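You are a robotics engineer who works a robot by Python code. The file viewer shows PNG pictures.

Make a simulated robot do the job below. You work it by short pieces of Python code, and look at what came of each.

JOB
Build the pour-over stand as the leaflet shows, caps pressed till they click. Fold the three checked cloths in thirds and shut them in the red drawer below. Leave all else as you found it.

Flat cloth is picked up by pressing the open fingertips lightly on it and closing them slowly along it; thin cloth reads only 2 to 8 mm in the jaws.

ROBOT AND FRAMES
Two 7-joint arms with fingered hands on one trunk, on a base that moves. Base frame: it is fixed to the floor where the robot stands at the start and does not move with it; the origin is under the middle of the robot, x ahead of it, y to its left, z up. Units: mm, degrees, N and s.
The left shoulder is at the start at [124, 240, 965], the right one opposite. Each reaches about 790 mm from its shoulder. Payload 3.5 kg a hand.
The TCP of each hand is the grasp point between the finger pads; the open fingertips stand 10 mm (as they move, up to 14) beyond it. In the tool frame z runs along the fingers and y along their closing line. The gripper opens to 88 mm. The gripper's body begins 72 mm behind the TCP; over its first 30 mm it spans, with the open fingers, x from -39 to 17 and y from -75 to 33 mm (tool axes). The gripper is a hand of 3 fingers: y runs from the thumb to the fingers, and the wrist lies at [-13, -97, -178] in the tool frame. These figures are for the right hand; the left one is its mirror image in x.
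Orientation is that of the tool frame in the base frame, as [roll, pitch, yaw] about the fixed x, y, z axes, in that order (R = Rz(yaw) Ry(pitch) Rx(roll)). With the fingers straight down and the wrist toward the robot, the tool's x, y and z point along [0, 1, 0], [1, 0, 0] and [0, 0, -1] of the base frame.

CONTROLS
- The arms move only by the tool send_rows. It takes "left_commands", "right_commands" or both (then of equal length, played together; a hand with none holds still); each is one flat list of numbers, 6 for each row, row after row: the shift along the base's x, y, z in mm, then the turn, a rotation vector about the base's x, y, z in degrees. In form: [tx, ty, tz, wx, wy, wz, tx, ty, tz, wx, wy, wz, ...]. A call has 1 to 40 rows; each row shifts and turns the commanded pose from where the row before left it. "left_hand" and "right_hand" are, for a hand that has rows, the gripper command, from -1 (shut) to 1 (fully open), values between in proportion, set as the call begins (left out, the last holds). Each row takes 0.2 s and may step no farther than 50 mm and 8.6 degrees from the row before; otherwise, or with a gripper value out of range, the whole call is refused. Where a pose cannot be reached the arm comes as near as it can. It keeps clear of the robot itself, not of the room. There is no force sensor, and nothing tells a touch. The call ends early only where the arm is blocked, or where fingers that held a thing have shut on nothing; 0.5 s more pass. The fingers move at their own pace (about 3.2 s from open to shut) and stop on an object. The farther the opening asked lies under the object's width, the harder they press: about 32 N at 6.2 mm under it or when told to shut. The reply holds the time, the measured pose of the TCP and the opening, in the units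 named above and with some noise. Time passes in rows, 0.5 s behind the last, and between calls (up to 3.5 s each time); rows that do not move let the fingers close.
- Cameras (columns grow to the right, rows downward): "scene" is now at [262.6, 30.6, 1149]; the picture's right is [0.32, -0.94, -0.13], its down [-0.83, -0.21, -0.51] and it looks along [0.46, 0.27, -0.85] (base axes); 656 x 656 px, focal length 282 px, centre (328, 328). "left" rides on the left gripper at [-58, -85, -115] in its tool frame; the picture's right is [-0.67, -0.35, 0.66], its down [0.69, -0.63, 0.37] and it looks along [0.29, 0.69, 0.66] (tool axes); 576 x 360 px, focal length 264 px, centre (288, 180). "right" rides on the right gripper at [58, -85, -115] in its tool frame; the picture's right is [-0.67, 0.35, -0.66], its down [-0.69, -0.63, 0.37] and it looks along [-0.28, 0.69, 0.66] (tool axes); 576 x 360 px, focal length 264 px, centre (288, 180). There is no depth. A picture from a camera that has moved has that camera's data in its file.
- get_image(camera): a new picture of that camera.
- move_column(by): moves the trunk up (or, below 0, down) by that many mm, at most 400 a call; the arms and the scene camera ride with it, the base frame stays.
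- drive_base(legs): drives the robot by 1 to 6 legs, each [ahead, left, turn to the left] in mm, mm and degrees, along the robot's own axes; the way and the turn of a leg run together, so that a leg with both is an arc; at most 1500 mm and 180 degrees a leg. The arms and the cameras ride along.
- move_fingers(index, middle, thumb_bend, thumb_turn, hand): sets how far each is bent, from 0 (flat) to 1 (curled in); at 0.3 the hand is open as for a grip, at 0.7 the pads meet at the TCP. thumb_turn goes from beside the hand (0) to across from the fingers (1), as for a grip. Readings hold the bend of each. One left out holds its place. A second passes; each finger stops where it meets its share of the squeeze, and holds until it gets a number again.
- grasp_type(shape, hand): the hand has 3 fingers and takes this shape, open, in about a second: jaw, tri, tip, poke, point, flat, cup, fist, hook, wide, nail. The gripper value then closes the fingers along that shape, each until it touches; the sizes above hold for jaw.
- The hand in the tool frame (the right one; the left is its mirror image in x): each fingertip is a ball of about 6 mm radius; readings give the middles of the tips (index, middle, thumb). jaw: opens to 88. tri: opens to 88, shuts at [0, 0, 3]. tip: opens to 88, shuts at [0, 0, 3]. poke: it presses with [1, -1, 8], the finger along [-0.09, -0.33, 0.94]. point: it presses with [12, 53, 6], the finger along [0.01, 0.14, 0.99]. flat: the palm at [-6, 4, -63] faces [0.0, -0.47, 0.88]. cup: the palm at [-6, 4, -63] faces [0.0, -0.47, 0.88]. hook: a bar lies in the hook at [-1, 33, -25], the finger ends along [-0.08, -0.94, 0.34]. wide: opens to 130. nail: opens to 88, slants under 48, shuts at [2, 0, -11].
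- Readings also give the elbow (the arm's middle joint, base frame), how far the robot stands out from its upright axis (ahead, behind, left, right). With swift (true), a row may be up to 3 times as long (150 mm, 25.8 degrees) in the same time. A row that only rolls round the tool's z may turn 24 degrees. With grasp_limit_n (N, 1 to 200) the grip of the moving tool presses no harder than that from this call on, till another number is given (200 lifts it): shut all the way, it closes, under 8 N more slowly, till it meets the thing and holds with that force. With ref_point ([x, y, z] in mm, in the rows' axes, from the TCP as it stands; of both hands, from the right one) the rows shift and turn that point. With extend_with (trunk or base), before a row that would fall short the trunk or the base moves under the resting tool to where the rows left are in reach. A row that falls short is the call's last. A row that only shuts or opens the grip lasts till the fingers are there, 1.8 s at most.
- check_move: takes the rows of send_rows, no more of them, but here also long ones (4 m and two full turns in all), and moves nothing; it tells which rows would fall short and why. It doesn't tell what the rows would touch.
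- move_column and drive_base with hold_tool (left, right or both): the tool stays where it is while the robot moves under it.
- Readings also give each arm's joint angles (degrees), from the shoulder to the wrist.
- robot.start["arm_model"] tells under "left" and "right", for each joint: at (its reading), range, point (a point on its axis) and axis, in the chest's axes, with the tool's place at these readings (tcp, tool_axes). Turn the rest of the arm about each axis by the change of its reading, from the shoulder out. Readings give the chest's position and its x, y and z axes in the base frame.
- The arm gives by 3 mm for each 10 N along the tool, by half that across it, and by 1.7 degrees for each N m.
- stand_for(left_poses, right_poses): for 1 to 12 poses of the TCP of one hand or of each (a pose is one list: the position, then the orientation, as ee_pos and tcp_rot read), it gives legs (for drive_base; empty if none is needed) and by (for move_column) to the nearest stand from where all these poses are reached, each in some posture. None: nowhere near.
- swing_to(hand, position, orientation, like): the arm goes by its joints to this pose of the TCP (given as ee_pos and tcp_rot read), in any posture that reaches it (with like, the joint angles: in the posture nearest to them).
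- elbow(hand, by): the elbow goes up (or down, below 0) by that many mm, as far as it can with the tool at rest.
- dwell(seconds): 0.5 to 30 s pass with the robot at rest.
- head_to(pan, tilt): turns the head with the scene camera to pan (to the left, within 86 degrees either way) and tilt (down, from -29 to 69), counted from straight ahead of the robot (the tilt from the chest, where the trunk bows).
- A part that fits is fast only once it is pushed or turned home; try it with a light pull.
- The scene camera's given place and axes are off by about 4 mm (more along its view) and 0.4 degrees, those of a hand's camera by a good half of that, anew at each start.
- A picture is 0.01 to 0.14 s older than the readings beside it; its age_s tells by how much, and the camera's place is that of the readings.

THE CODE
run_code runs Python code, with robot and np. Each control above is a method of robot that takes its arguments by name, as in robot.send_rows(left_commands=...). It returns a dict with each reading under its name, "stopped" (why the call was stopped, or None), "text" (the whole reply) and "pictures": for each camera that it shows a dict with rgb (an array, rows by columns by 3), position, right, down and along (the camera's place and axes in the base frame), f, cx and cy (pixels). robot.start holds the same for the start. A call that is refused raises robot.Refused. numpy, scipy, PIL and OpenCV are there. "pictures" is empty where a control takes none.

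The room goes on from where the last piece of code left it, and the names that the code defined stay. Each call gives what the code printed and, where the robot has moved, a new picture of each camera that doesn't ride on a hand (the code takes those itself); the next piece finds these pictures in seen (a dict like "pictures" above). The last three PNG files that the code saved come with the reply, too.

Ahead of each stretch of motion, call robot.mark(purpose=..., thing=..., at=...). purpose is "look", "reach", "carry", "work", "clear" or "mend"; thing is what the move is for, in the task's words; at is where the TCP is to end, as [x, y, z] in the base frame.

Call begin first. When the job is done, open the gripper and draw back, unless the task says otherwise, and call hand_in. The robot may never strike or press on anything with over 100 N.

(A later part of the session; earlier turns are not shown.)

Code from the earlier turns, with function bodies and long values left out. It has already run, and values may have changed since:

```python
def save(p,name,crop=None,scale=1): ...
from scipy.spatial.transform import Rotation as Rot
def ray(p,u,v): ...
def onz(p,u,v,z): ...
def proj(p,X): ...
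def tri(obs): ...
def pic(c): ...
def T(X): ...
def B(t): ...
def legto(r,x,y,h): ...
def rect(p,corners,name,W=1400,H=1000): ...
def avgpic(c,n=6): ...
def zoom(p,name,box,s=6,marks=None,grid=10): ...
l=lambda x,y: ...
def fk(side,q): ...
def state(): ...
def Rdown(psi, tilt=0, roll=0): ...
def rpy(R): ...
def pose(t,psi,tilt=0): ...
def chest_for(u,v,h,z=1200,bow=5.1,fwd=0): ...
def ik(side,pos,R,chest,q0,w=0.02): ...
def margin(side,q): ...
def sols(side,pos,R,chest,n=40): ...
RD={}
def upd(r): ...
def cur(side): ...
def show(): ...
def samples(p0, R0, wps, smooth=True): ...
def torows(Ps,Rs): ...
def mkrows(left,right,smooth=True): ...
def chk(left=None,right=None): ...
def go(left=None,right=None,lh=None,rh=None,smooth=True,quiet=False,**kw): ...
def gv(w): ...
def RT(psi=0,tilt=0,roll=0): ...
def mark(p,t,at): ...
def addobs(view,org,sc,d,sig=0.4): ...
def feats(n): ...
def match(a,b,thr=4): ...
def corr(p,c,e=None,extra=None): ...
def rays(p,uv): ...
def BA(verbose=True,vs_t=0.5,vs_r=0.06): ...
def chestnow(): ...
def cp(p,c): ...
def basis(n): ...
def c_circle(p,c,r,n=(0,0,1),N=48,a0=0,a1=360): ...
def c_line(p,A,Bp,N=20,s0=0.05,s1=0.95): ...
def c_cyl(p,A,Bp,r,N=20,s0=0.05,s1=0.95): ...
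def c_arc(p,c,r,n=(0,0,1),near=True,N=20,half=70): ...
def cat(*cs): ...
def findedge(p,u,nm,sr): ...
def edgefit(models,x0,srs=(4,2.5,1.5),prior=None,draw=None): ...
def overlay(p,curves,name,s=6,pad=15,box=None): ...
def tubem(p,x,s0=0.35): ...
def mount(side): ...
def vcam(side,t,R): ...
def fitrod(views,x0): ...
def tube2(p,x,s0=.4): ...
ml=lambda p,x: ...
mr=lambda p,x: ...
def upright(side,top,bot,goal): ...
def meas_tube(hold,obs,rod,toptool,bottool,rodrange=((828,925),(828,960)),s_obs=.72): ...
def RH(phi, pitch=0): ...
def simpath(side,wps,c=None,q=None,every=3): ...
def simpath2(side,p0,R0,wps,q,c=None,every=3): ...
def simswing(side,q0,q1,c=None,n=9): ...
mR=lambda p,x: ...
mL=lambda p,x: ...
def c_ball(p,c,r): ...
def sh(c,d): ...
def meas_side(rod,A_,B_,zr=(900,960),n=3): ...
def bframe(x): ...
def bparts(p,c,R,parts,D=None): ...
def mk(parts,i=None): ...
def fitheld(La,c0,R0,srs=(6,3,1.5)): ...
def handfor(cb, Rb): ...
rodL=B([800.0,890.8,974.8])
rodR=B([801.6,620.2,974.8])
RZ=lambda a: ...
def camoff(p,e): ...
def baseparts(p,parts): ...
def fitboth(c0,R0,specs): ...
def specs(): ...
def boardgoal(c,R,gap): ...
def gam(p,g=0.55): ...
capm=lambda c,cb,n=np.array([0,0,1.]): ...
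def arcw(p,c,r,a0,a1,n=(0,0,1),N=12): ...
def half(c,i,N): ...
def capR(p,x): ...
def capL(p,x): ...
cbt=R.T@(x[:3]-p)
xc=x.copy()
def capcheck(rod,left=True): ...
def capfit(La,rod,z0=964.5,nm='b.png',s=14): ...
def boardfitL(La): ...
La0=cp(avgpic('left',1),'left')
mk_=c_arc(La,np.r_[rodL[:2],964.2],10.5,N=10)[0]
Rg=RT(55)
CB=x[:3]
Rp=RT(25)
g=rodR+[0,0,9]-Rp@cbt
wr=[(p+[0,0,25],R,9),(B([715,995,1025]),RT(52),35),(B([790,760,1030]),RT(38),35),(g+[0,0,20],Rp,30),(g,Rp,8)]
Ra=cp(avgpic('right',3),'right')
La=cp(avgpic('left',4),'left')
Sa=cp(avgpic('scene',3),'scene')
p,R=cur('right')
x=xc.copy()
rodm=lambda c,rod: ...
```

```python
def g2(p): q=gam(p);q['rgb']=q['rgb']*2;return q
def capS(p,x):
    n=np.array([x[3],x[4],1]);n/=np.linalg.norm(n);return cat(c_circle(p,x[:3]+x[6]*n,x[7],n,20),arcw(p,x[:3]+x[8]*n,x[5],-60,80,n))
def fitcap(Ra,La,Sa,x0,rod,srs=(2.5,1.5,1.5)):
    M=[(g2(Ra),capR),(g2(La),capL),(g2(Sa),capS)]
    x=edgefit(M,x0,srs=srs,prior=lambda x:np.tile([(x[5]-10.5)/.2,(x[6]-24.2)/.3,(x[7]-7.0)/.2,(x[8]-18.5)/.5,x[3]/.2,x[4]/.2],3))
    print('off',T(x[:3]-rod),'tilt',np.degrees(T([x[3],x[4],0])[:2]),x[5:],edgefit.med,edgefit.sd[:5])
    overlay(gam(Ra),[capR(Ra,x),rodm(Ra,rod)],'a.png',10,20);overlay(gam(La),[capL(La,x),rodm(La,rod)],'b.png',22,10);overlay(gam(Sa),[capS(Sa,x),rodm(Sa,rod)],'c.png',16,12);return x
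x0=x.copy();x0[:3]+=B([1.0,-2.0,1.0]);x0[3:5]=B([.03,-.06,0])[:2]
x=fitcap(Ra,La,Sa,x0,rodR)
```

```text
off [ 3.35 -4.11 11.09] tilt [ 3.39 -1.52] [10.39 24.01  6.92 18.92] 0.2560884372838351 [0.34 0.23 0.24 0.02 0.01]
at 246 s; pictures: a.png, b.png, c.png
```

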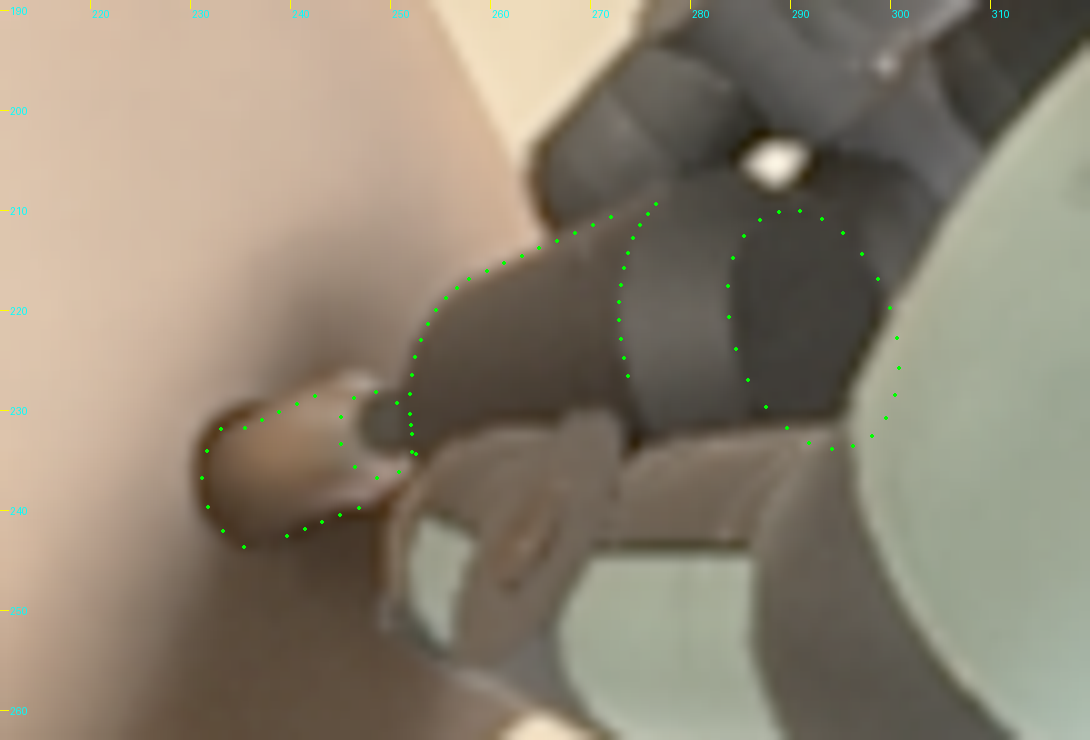

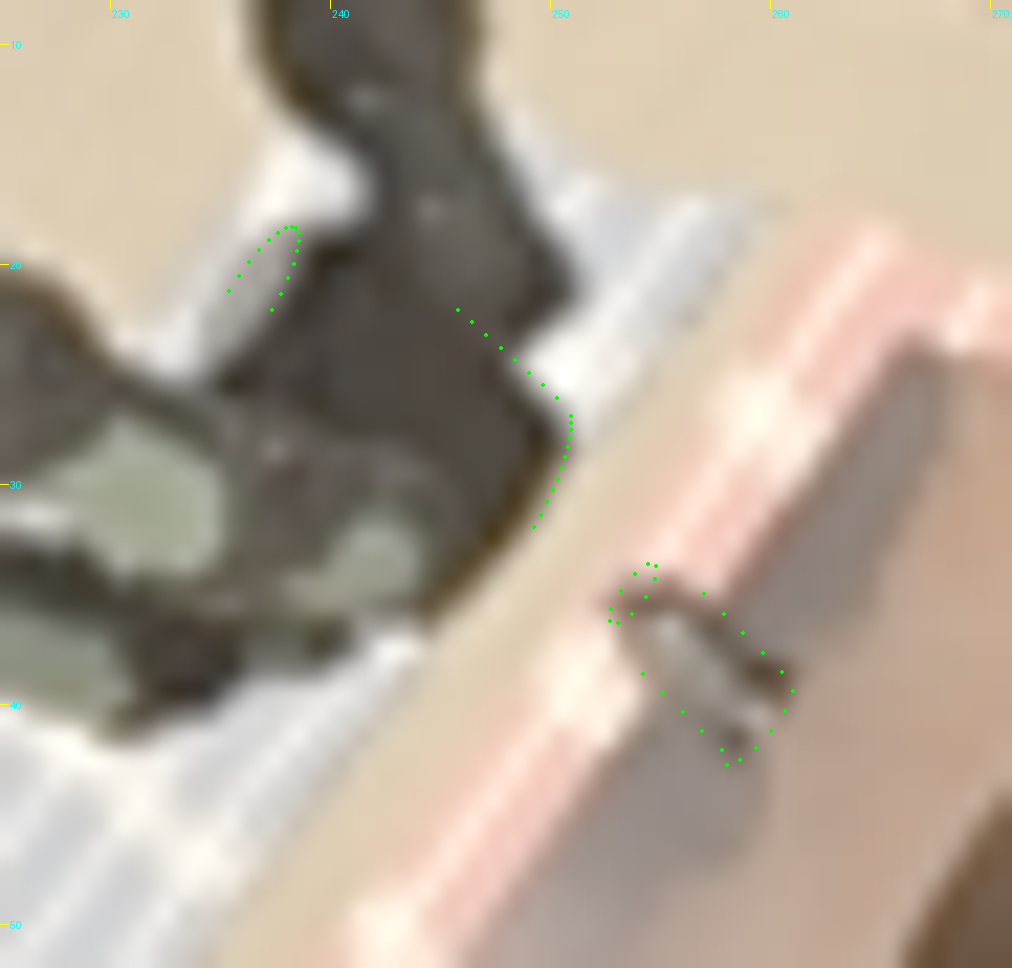

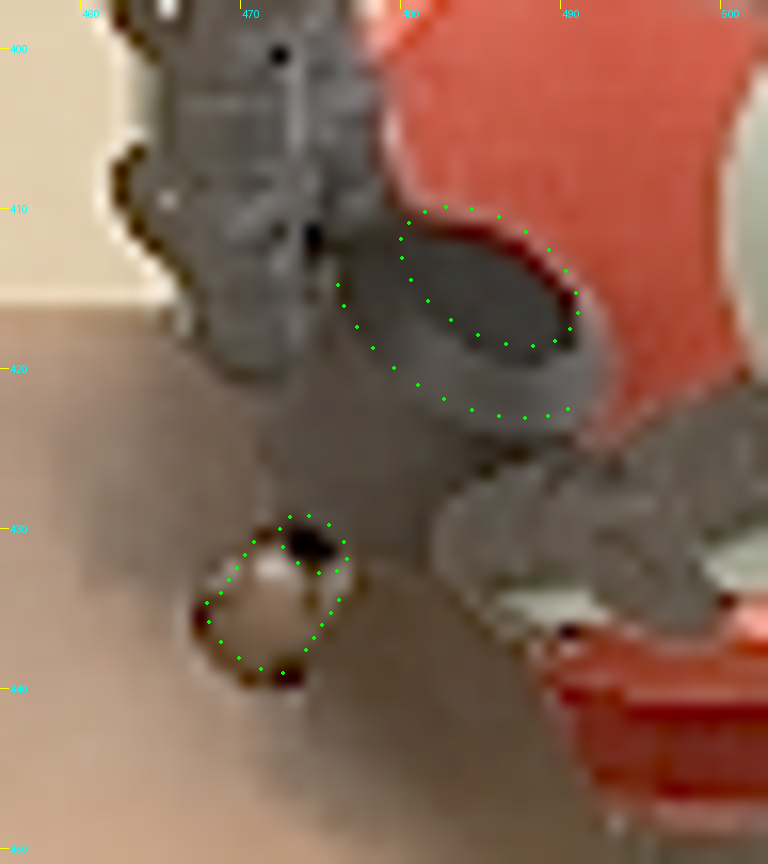

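```python
p,R=cur('right');n=np.array([x[3],x[4],1]);n/=np.linalg.norm(n);cbt2=R.T@(x[:3]-p);nt=R.T@n
goal=rodR+B([0,.5,8]);g,Rg=upright('right',x[:3]+24*n,x[:3],goal);Q=Rot.from_euler('z',25,degrees=True).as_matrix();Rg=Q@Rg;g=goal-Rg@cbt2
chk(right=[(g,Rg,5,6),(g-[0,0,25],Rg,5)])
go(right=[(g,Rg,5,6)])
Ra=cp(avgpic('right',3),'right');La=cp(avgpic('left',4),'left');Sa=cp(avgpic('scene',3),'scene');p,R=cur('right');x0=x.copy();x0[:3]=p+R@cbt2;n=R@nt;x0[3:5]=n[:2]/n[2];print('pred',T(x0[:3]-rodR))
x=fitcap(Ra,La,Sa,x0,rodR)
```

```text
10 every row is in reach
right fingertips at the last pose, as now bent (base frame): [[637.0, 800.0, 966.0], [650.0, 795.0, 967.0], [630.0, 774.0, 966.0]]
left T [ 900.81 1040.2  1035.  ] rpy [179.7   0.3   7.8] grip 81.2 q [  69.   68.  -38.   97.  149. -102.  -19.] elbow [ 696. 1294. 1128.]
right T [798.47 621.6  994.  ] rpy [177.8   2.5 153.2] grip 14.5 q [  31.   41.    8.  140.  121. -134.   54.] elbow [625. 404. 941.]
t 250.2 base [423.45 829.61] 12.9 chest [241.1, 908.4, 1138.8]
pred [0.03 0.8  8.07]
off [ 0.11 -0.14  8.27] tilt [-1.49  3.24] [10.47 23.65  6.85 18.69] 0.33221772952282475 [0.27 0.26 0.23 0.01 0.01]
at 255 s; pictures: scene, a.png, b.png, c.png
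```

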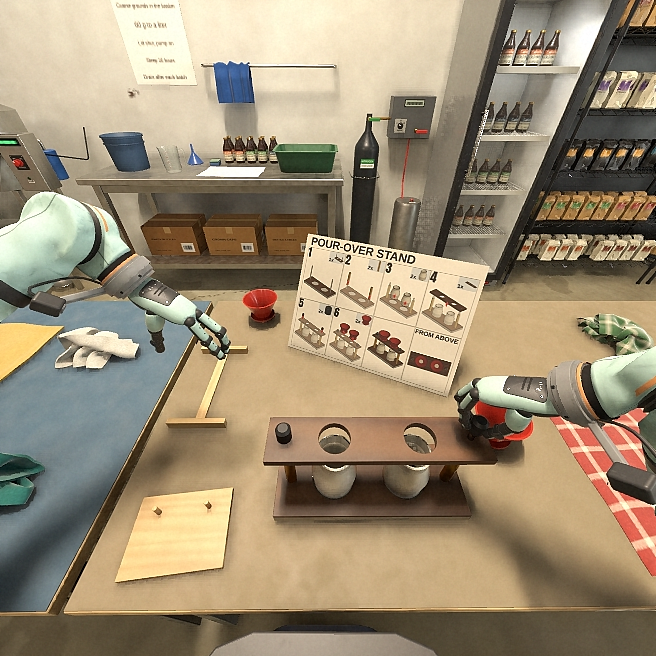

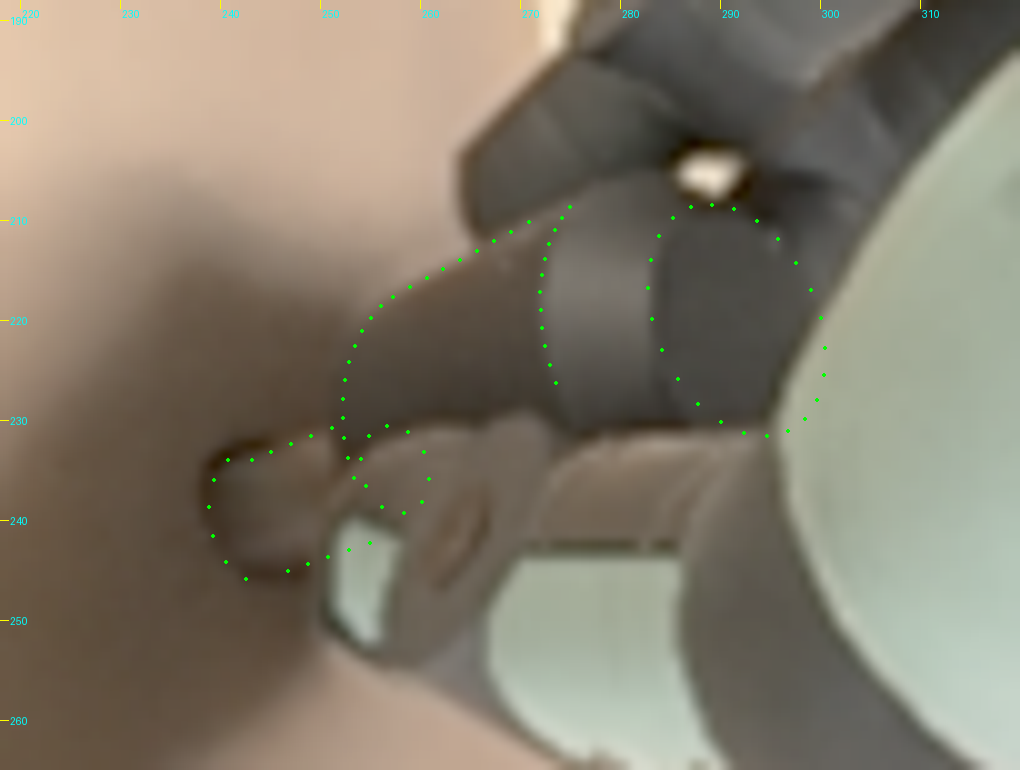

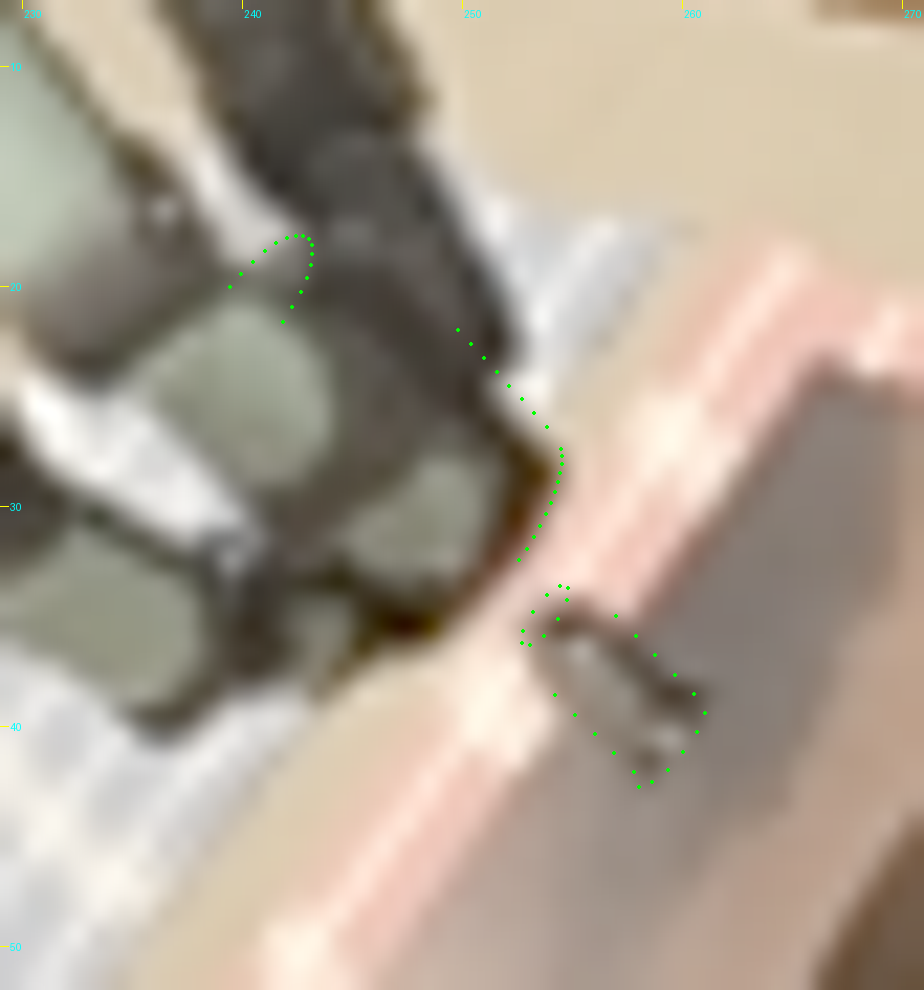

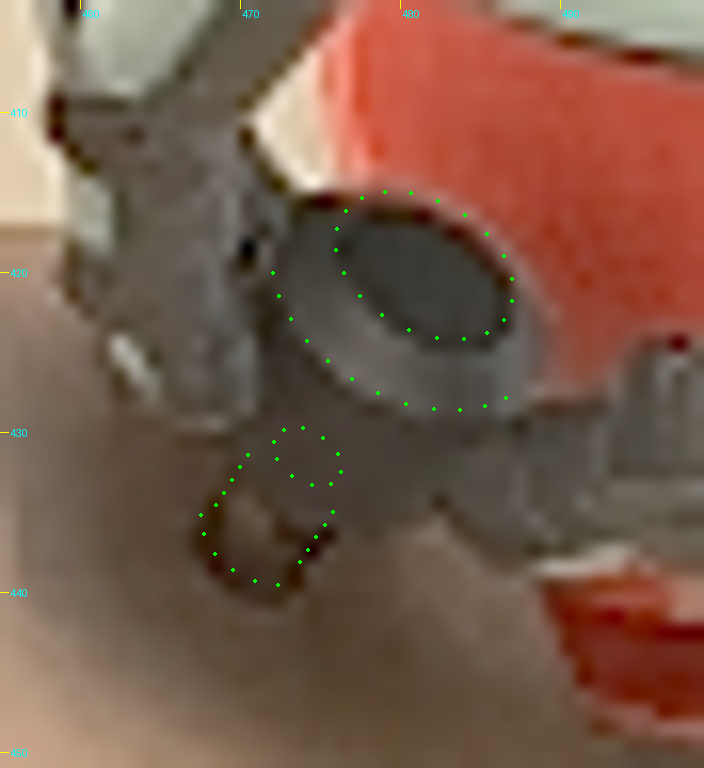

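```python
p,R=cur('right');n=np.array([x[3]*.6,x[4]*.6,1]);n/=np.linalg.norm(n);cbt=R.T@(x[:3]-p);xc=x.copy();xc[3:5]*=.4
g,Rg=upright('right',x[:3]+24*n,x[:3],rodR+B([-.3,.3,3]))
mark("work","second cap",g-[0,0,14])
go(right=[(g,Rg,3,1),('wait',1),(g-[0,0,9.5],Rg,2.5)],smooth=False);print('cmd z',g[2]-9.5,RD['right_fingertips'])
Ra=cp(avgpic('right',2),'right');Sa=cp(avgpic('scene',2),'scene');p,R=cur('right');x0=xc.copy();x0[:3]=p+R@cbt;print('pred',T(x0[:3]-rodR))
overlay(gam(Ra),[capR(Ra,x0)],'a.png',10,20);overlay(gam(Sa),[capS(Sa,x0),rodm(Sa,rodR)],'c.png',16,12)
```

```text
left T [ 900.78 1040.1  1035.  ] rpy [179.7   0.3   7.8] grip 81.2 q [  69.   68.  -38.   97.  149. -102.  -19.] elbow [ 696. 1294. 1128.]
right T [797.86 621.64 978.9 ] rpy [177.1   0.4 153.2] grip 14.5 q [  28.   37.    9.  140.  120. -135.   52.] elbow [613. 418. 921.]
t 257.5 base [423.45 829.61] 12.9 chest [241.1, 908.3, 1138.6]
cmd z 979.3249110141736 [[4.9, 10.7, 2.5], [-8.8, 12.8, 3.0], [-1.1, -13.9, 1.5]]
pred [-0.72  0.26 -6.94]
at 260 s; pictures: scene, a.png, c.png
```

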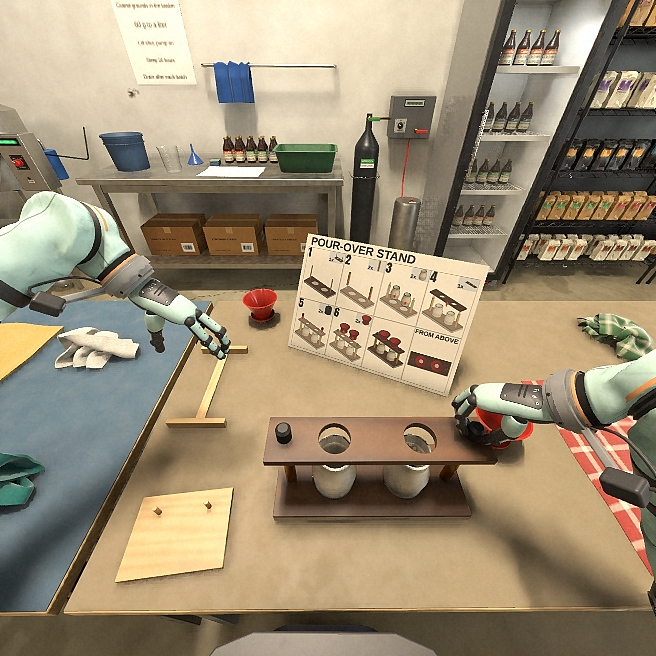

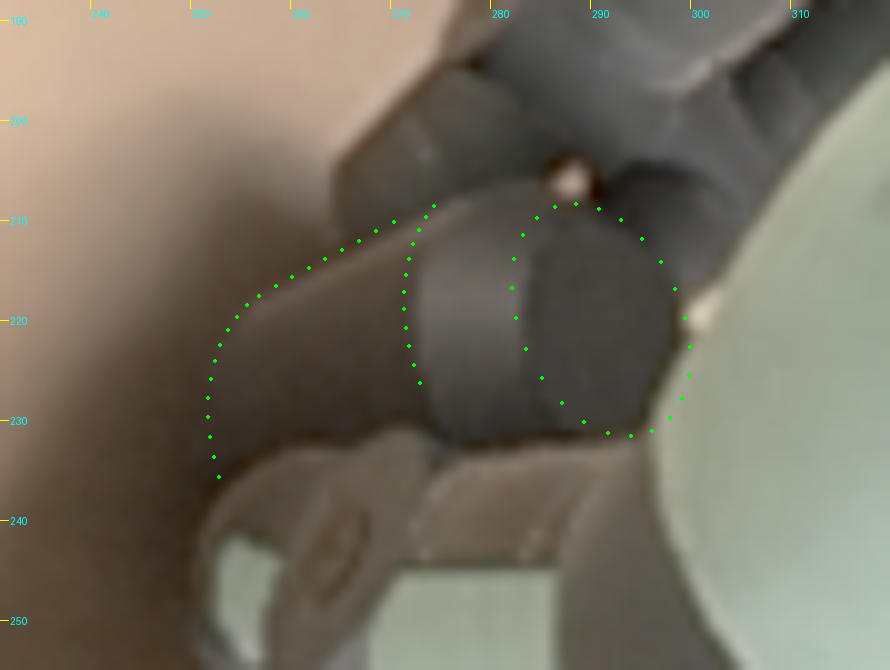

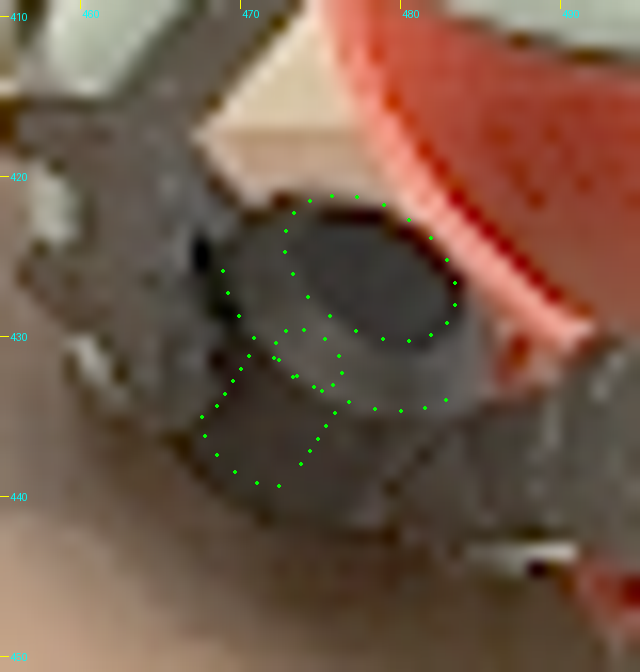

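```python
go(right=[('wait',2)],rh=gv(34),smooth=False,quiet=True)
Rp=RT(50);pk=np.array([.7,1.5,8.5]);top=np.r_[(rodR+B([0,.3,0]))[:2],992];g=top-Rp@pk
go(right=[(g+[0,0,12],Rp,12)],quiet=True)
upd(robot.grasp_type(shape='poke',hand='right'));print(RD['right_fingertips'],RD['right_bend'])
Ra=cp(avgpic('right',2),'right');La=cp(avgpic('left',3),'left')
x=capfit(Ra,rodR,966,'a.png',10);x=capfit(La,rodR,966,'b.png',20);x=capfit(La,rodL,964,'c.png',14)
```

```text
[[1.7, 4.1, 4.1], [-7.9, -3.0, -34.1], [9.4, 2.5, -30.8]] [0.69, 0.89, 1.0, 0.91]
cap bottom [801.59 620.21 963.39] 0.14919521470798427
cap bottom [801.57 620.19 963.36] 0.1690963626536142
cap bottom [800.   890.8  964.38] 0.11275713545986535
at 269 s; pictures: scene, a.png, b.png, c.png
```

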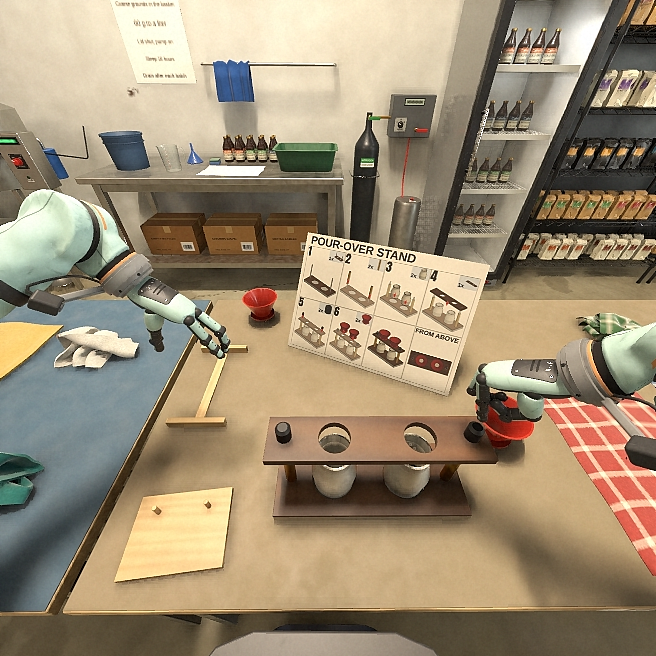

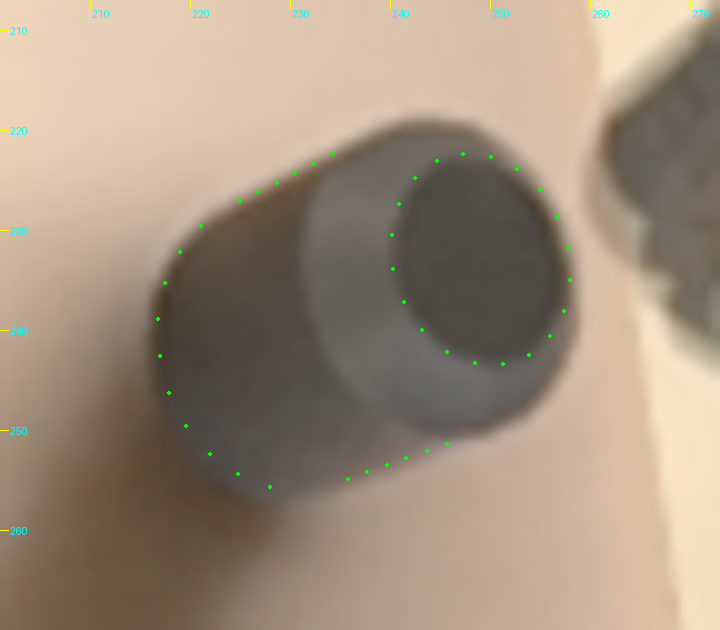

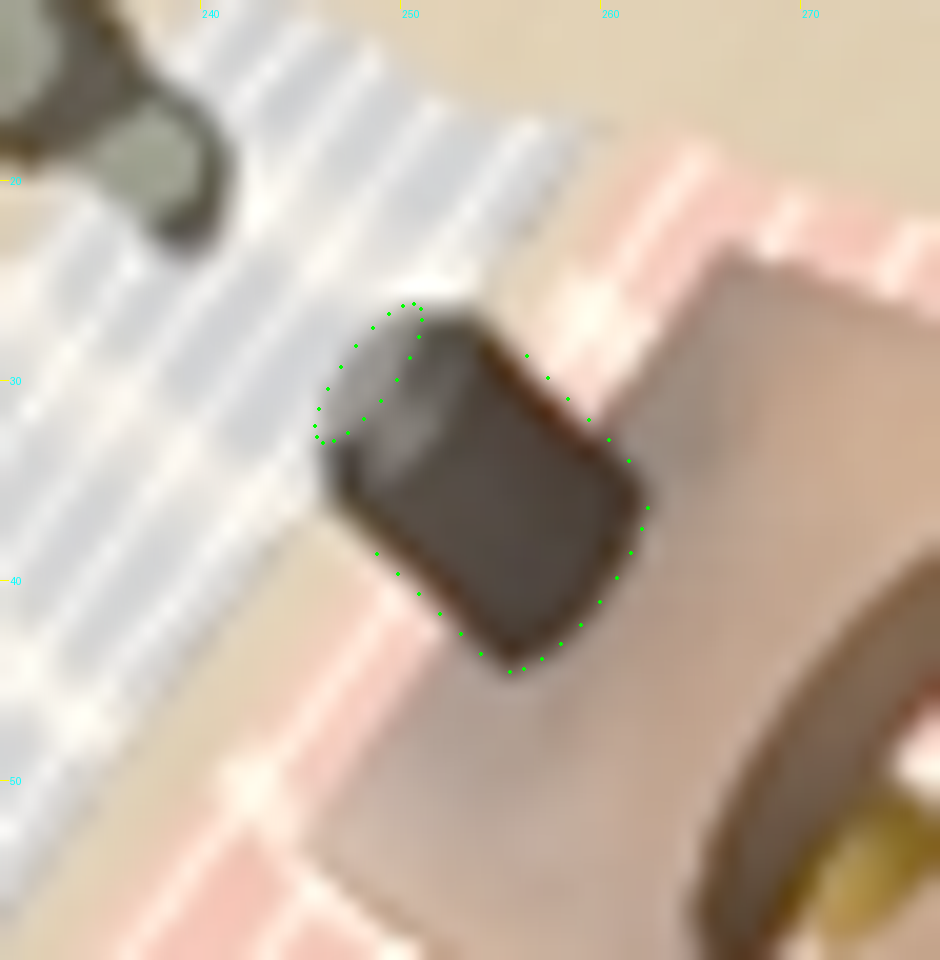

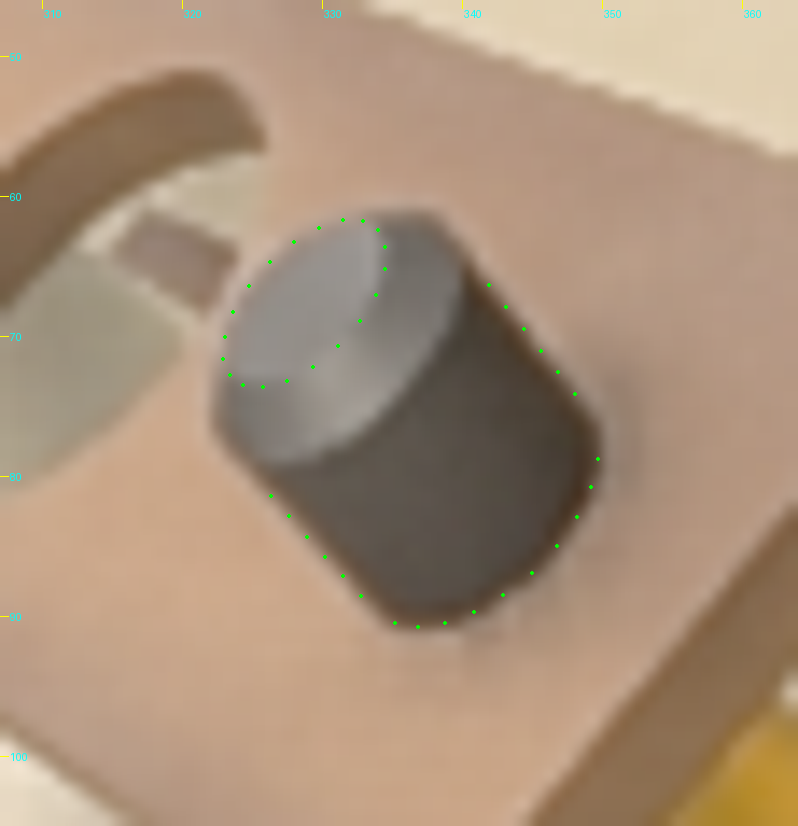

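```python
p,R=cur('right');pk=np.array([1.2,1.5,8.5]);top=np.r_[(rodR+B([0,.2,0]))[:2],987.6];g=top-R@pk
go(right=[(g+[0,0,3],R,7),(g-[0,0,14],R,3)],smooth=False);print(RD['right_fingertips'],RD['right_bend'],'cmd z',g[2]-14)
La=cp(avgpic('left',3),'left');x=capfit(La,rodR,963,'b.png',20);x=capfit(La,rodL,964,'c.png',14)
```

```text
left T [ 900.07 1041.91 1034.4 ] rpy [179.6   0.3   7.8] grip 81.2 q [  69.   68.  -38.   96.  149. -102.  -19.] elbow [ 696. 1294. 1128.]
right T [802.12 620.96 994.3 ] rpy [179.4   0.1 153. ] grip 0.0 q [  32.   42.    7.  138.  123. -134.   55.] elbow [629. 402. 946.]
t 273.3 base [423.45 829.61] 12.9 chest [239.2, 909.9, 1138.6]
[[1.4, -1.7, 1.8], [-6.3, -3.0, -38.7], [5.3, -3.4, -34.9]] [0.71, 0.93, 1.0, 1.0] cmd z 982.0844792229517
cap bottom [801.83 620.27 961.94] 0.09290515320018057
cap bottom [800.06 890.82 964.24] 0.10620566586920568
at 275 s; pictures: scene, b.png, c.png
```

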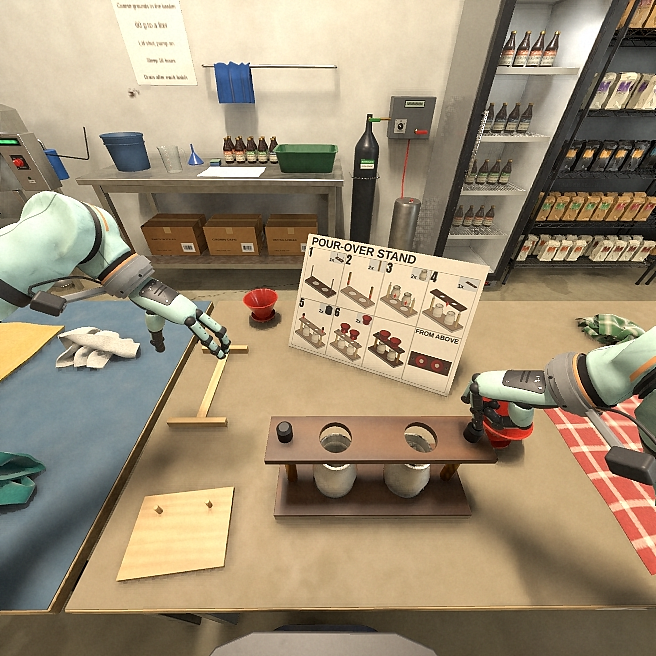

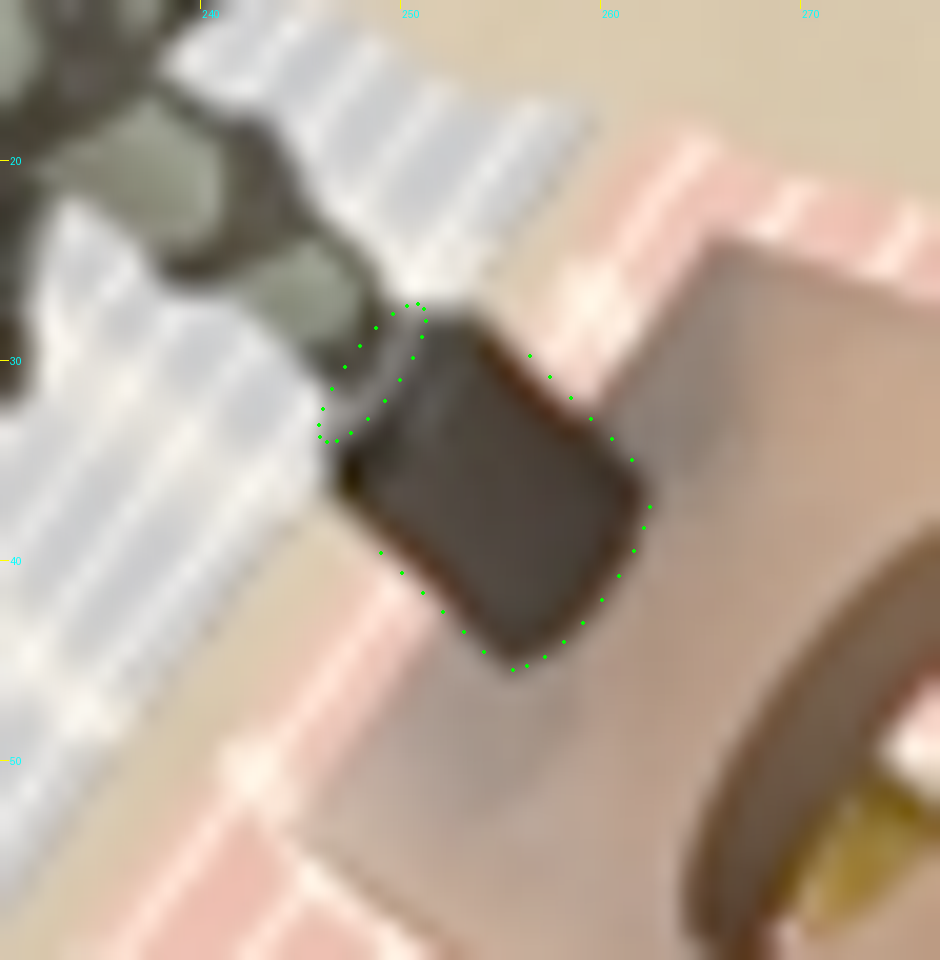

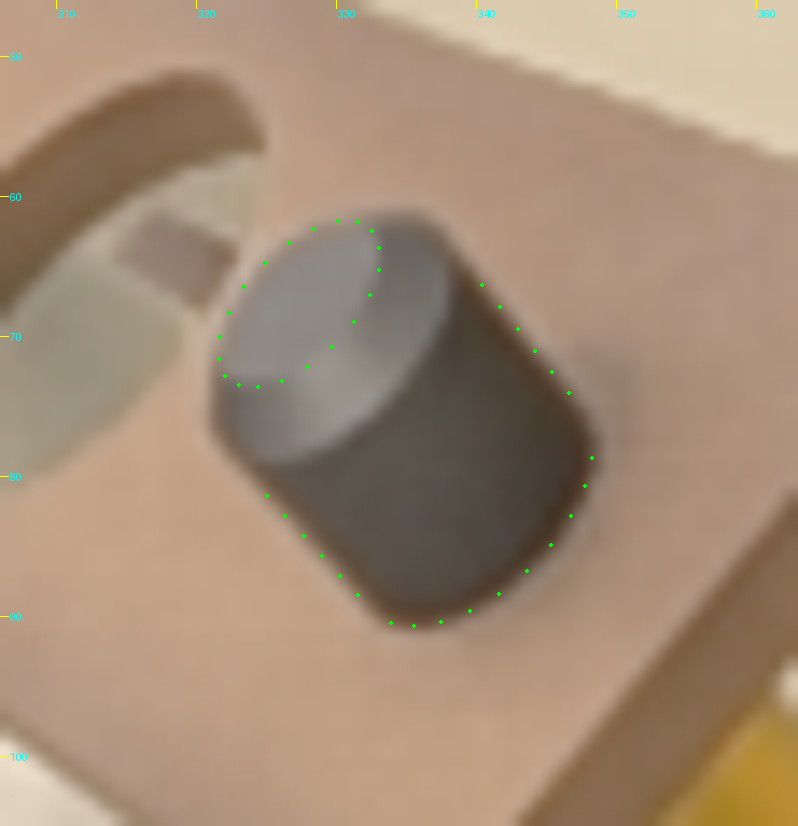

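```python
p,R=cur('right')
go(right=[(p+[0,0,27],R,10)],quiet=True)
Rb_=cp(avgpic('right',2),'right');x=capfit(Rb_,rodR,962,'c.png',10)
upd(robot.grasp_type(shape='jaw',hand='right'))
Rp=RT(50);g=np.r_[rodR[:2],962.5]-Rp@np.array([-1.5,.5,13])
go(right=[(g+[0,0,8],Rp,5),(g,Rp,4)],rh=gv(30),quiet=True)
go(right=[('wait',3)],rh=gv(10),grasp_limit_n=12,smooth=False,quiet=True);print(RD['right_fingertips'])
La0=cp(avgpic('left',1),'left');Ra0=cp(avgpic('right',1),'right');p,R=cur('right')
go(right=[(p+[0,0,5],R,2.5)],smooth=False);print(RD['right_fingertips'],'rose',cur('right')[0][2]-p[2])
La=cp(avgpic('left',1),'left');mk_=c_arc(La,np.r_[rodR[:2],962],10.5,N=10)[0]
zoom(gam(La0),'a.png',(230,10,280,60),14,marks=mk_);zoom(gam(La),'b.png',(230,10,280,60),14,marks=mk_)
```

```text
cap bottom [801.5  620.38 962.36] 0.2387018704861524
[[4.7, 12.9, 2.1], [-9.9, 11.9, 3.0], [0.6, -13.7, 2.5]]
left T [ 901.1  1039.72 1035.2 ] rpy [179.8   0.3   7.8] grip 81.2 q [  69.   68.  -38.   97.  149. -102.  -19.] elbow [ 696. 1294. 1128.]
right T [800.55 620.4  977.  ] rpy [179.9   0.1 153.1] grip 15.2 q [  30.   41.    6.  138.  121. -134.   53.] elbow [620. 407. 934.]
t 288.1 base [423.45 829.61] 12.9 chest [242.1, 908.2, 1137.7]
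[[4.8, 12.9, 3.3], [-9.9, 11.9, 3.0], [0.7, -15.3, 1.8]] rose 1.7999999999999545
at 289 s; pictures: scene, c.png, a.png, b.png
```

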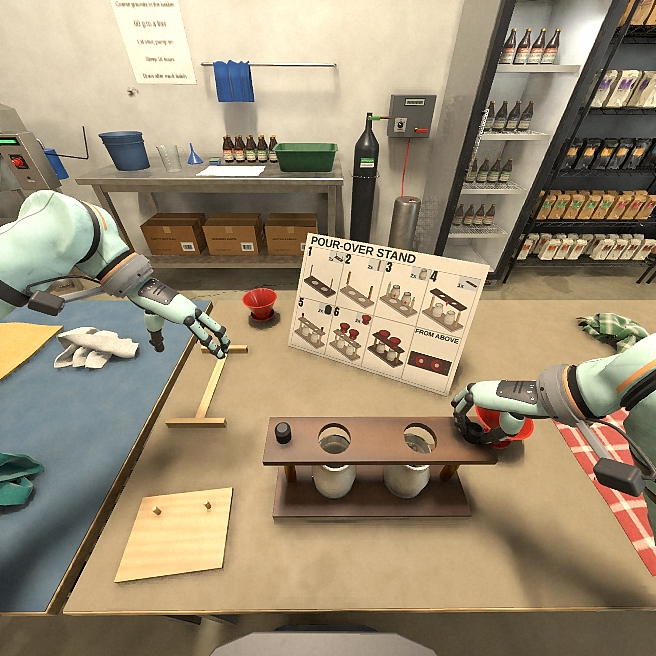

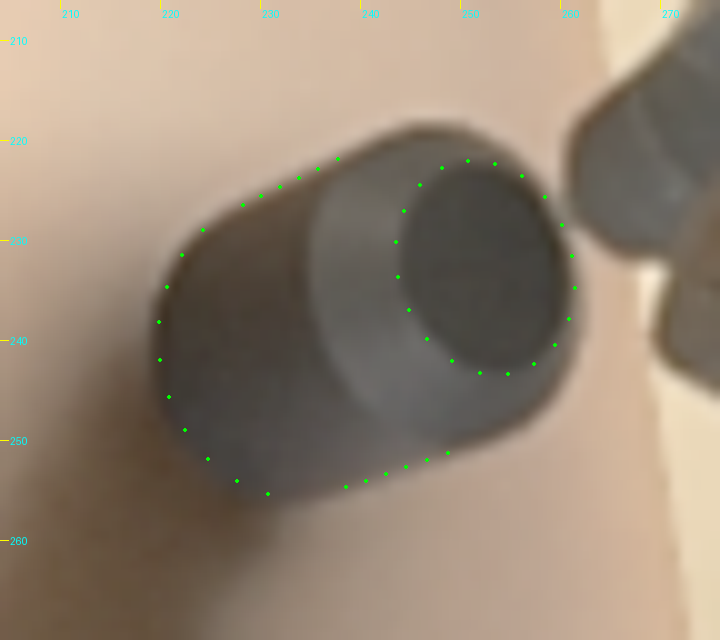

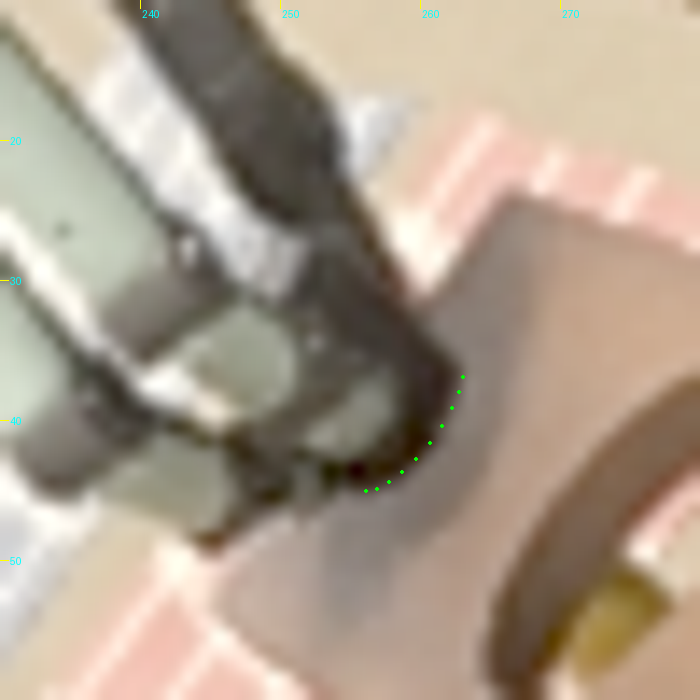

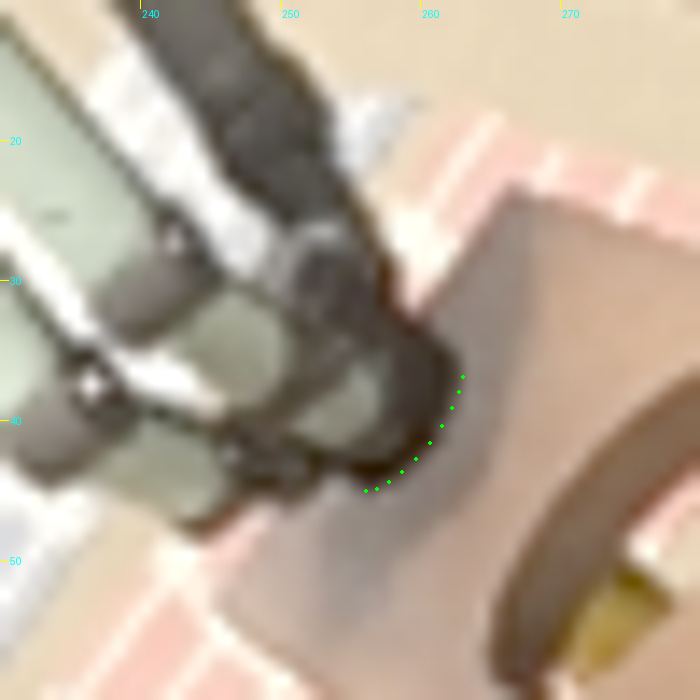

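```python
mark("clear","second cap",B([860,520,1010]))
go(right=[('wait',2)],rh=gv(50),smooth=False,quiet=True)
p,R=cur('right');mark("reach","near dripper",B([889,495,860]))
go(right=[(p+[0,0,36],R,20),(B([885,497,960]),RT(25),25)],rh=1)
upd(robot.grasp_type(shape='wide',hand='right'));print(RD['right_fingertips'],RD['right_grip_width'])
Ra=cp(avgpic('right',2),'right');La=cp(avgpic('left',2),'left');Sa=cp(avgpic('scene',2),'scene')
zoom(Ra,'a.png',(0,0,576,360),2,grid=50);zoom(La,'b.png',(0,0,576,360),2,grid=50);zoom(Sa,'c.png',(150,560,500,656),4)
```

```text
left T [ 900.74 1039.91 1035.1 ] rpy [179.7   0.3   7.8] grip 81.2 q [  69.   68.  -38.   97.  149. -102.  -19.] elbow [ 696. 1294. 1128.]
right T [884.97 496.54 960.3 ] rpy [180.   0. 128.] grip 86.9 q [  29.   35.   21.  120.  105. -139.   46.] elbow [618. 424. 918.]
t 294.7 base [423.45 829.61] 12.9 chest [241.6, 908.2, 1137.9]
[[5.6, 70.2, -11.2], [-9.2, 69.8, -9.9], [-0.8, -70.2, -12.0]] 128.8
at 299 s; pictures: scene, a.png, b.png, c.png
```

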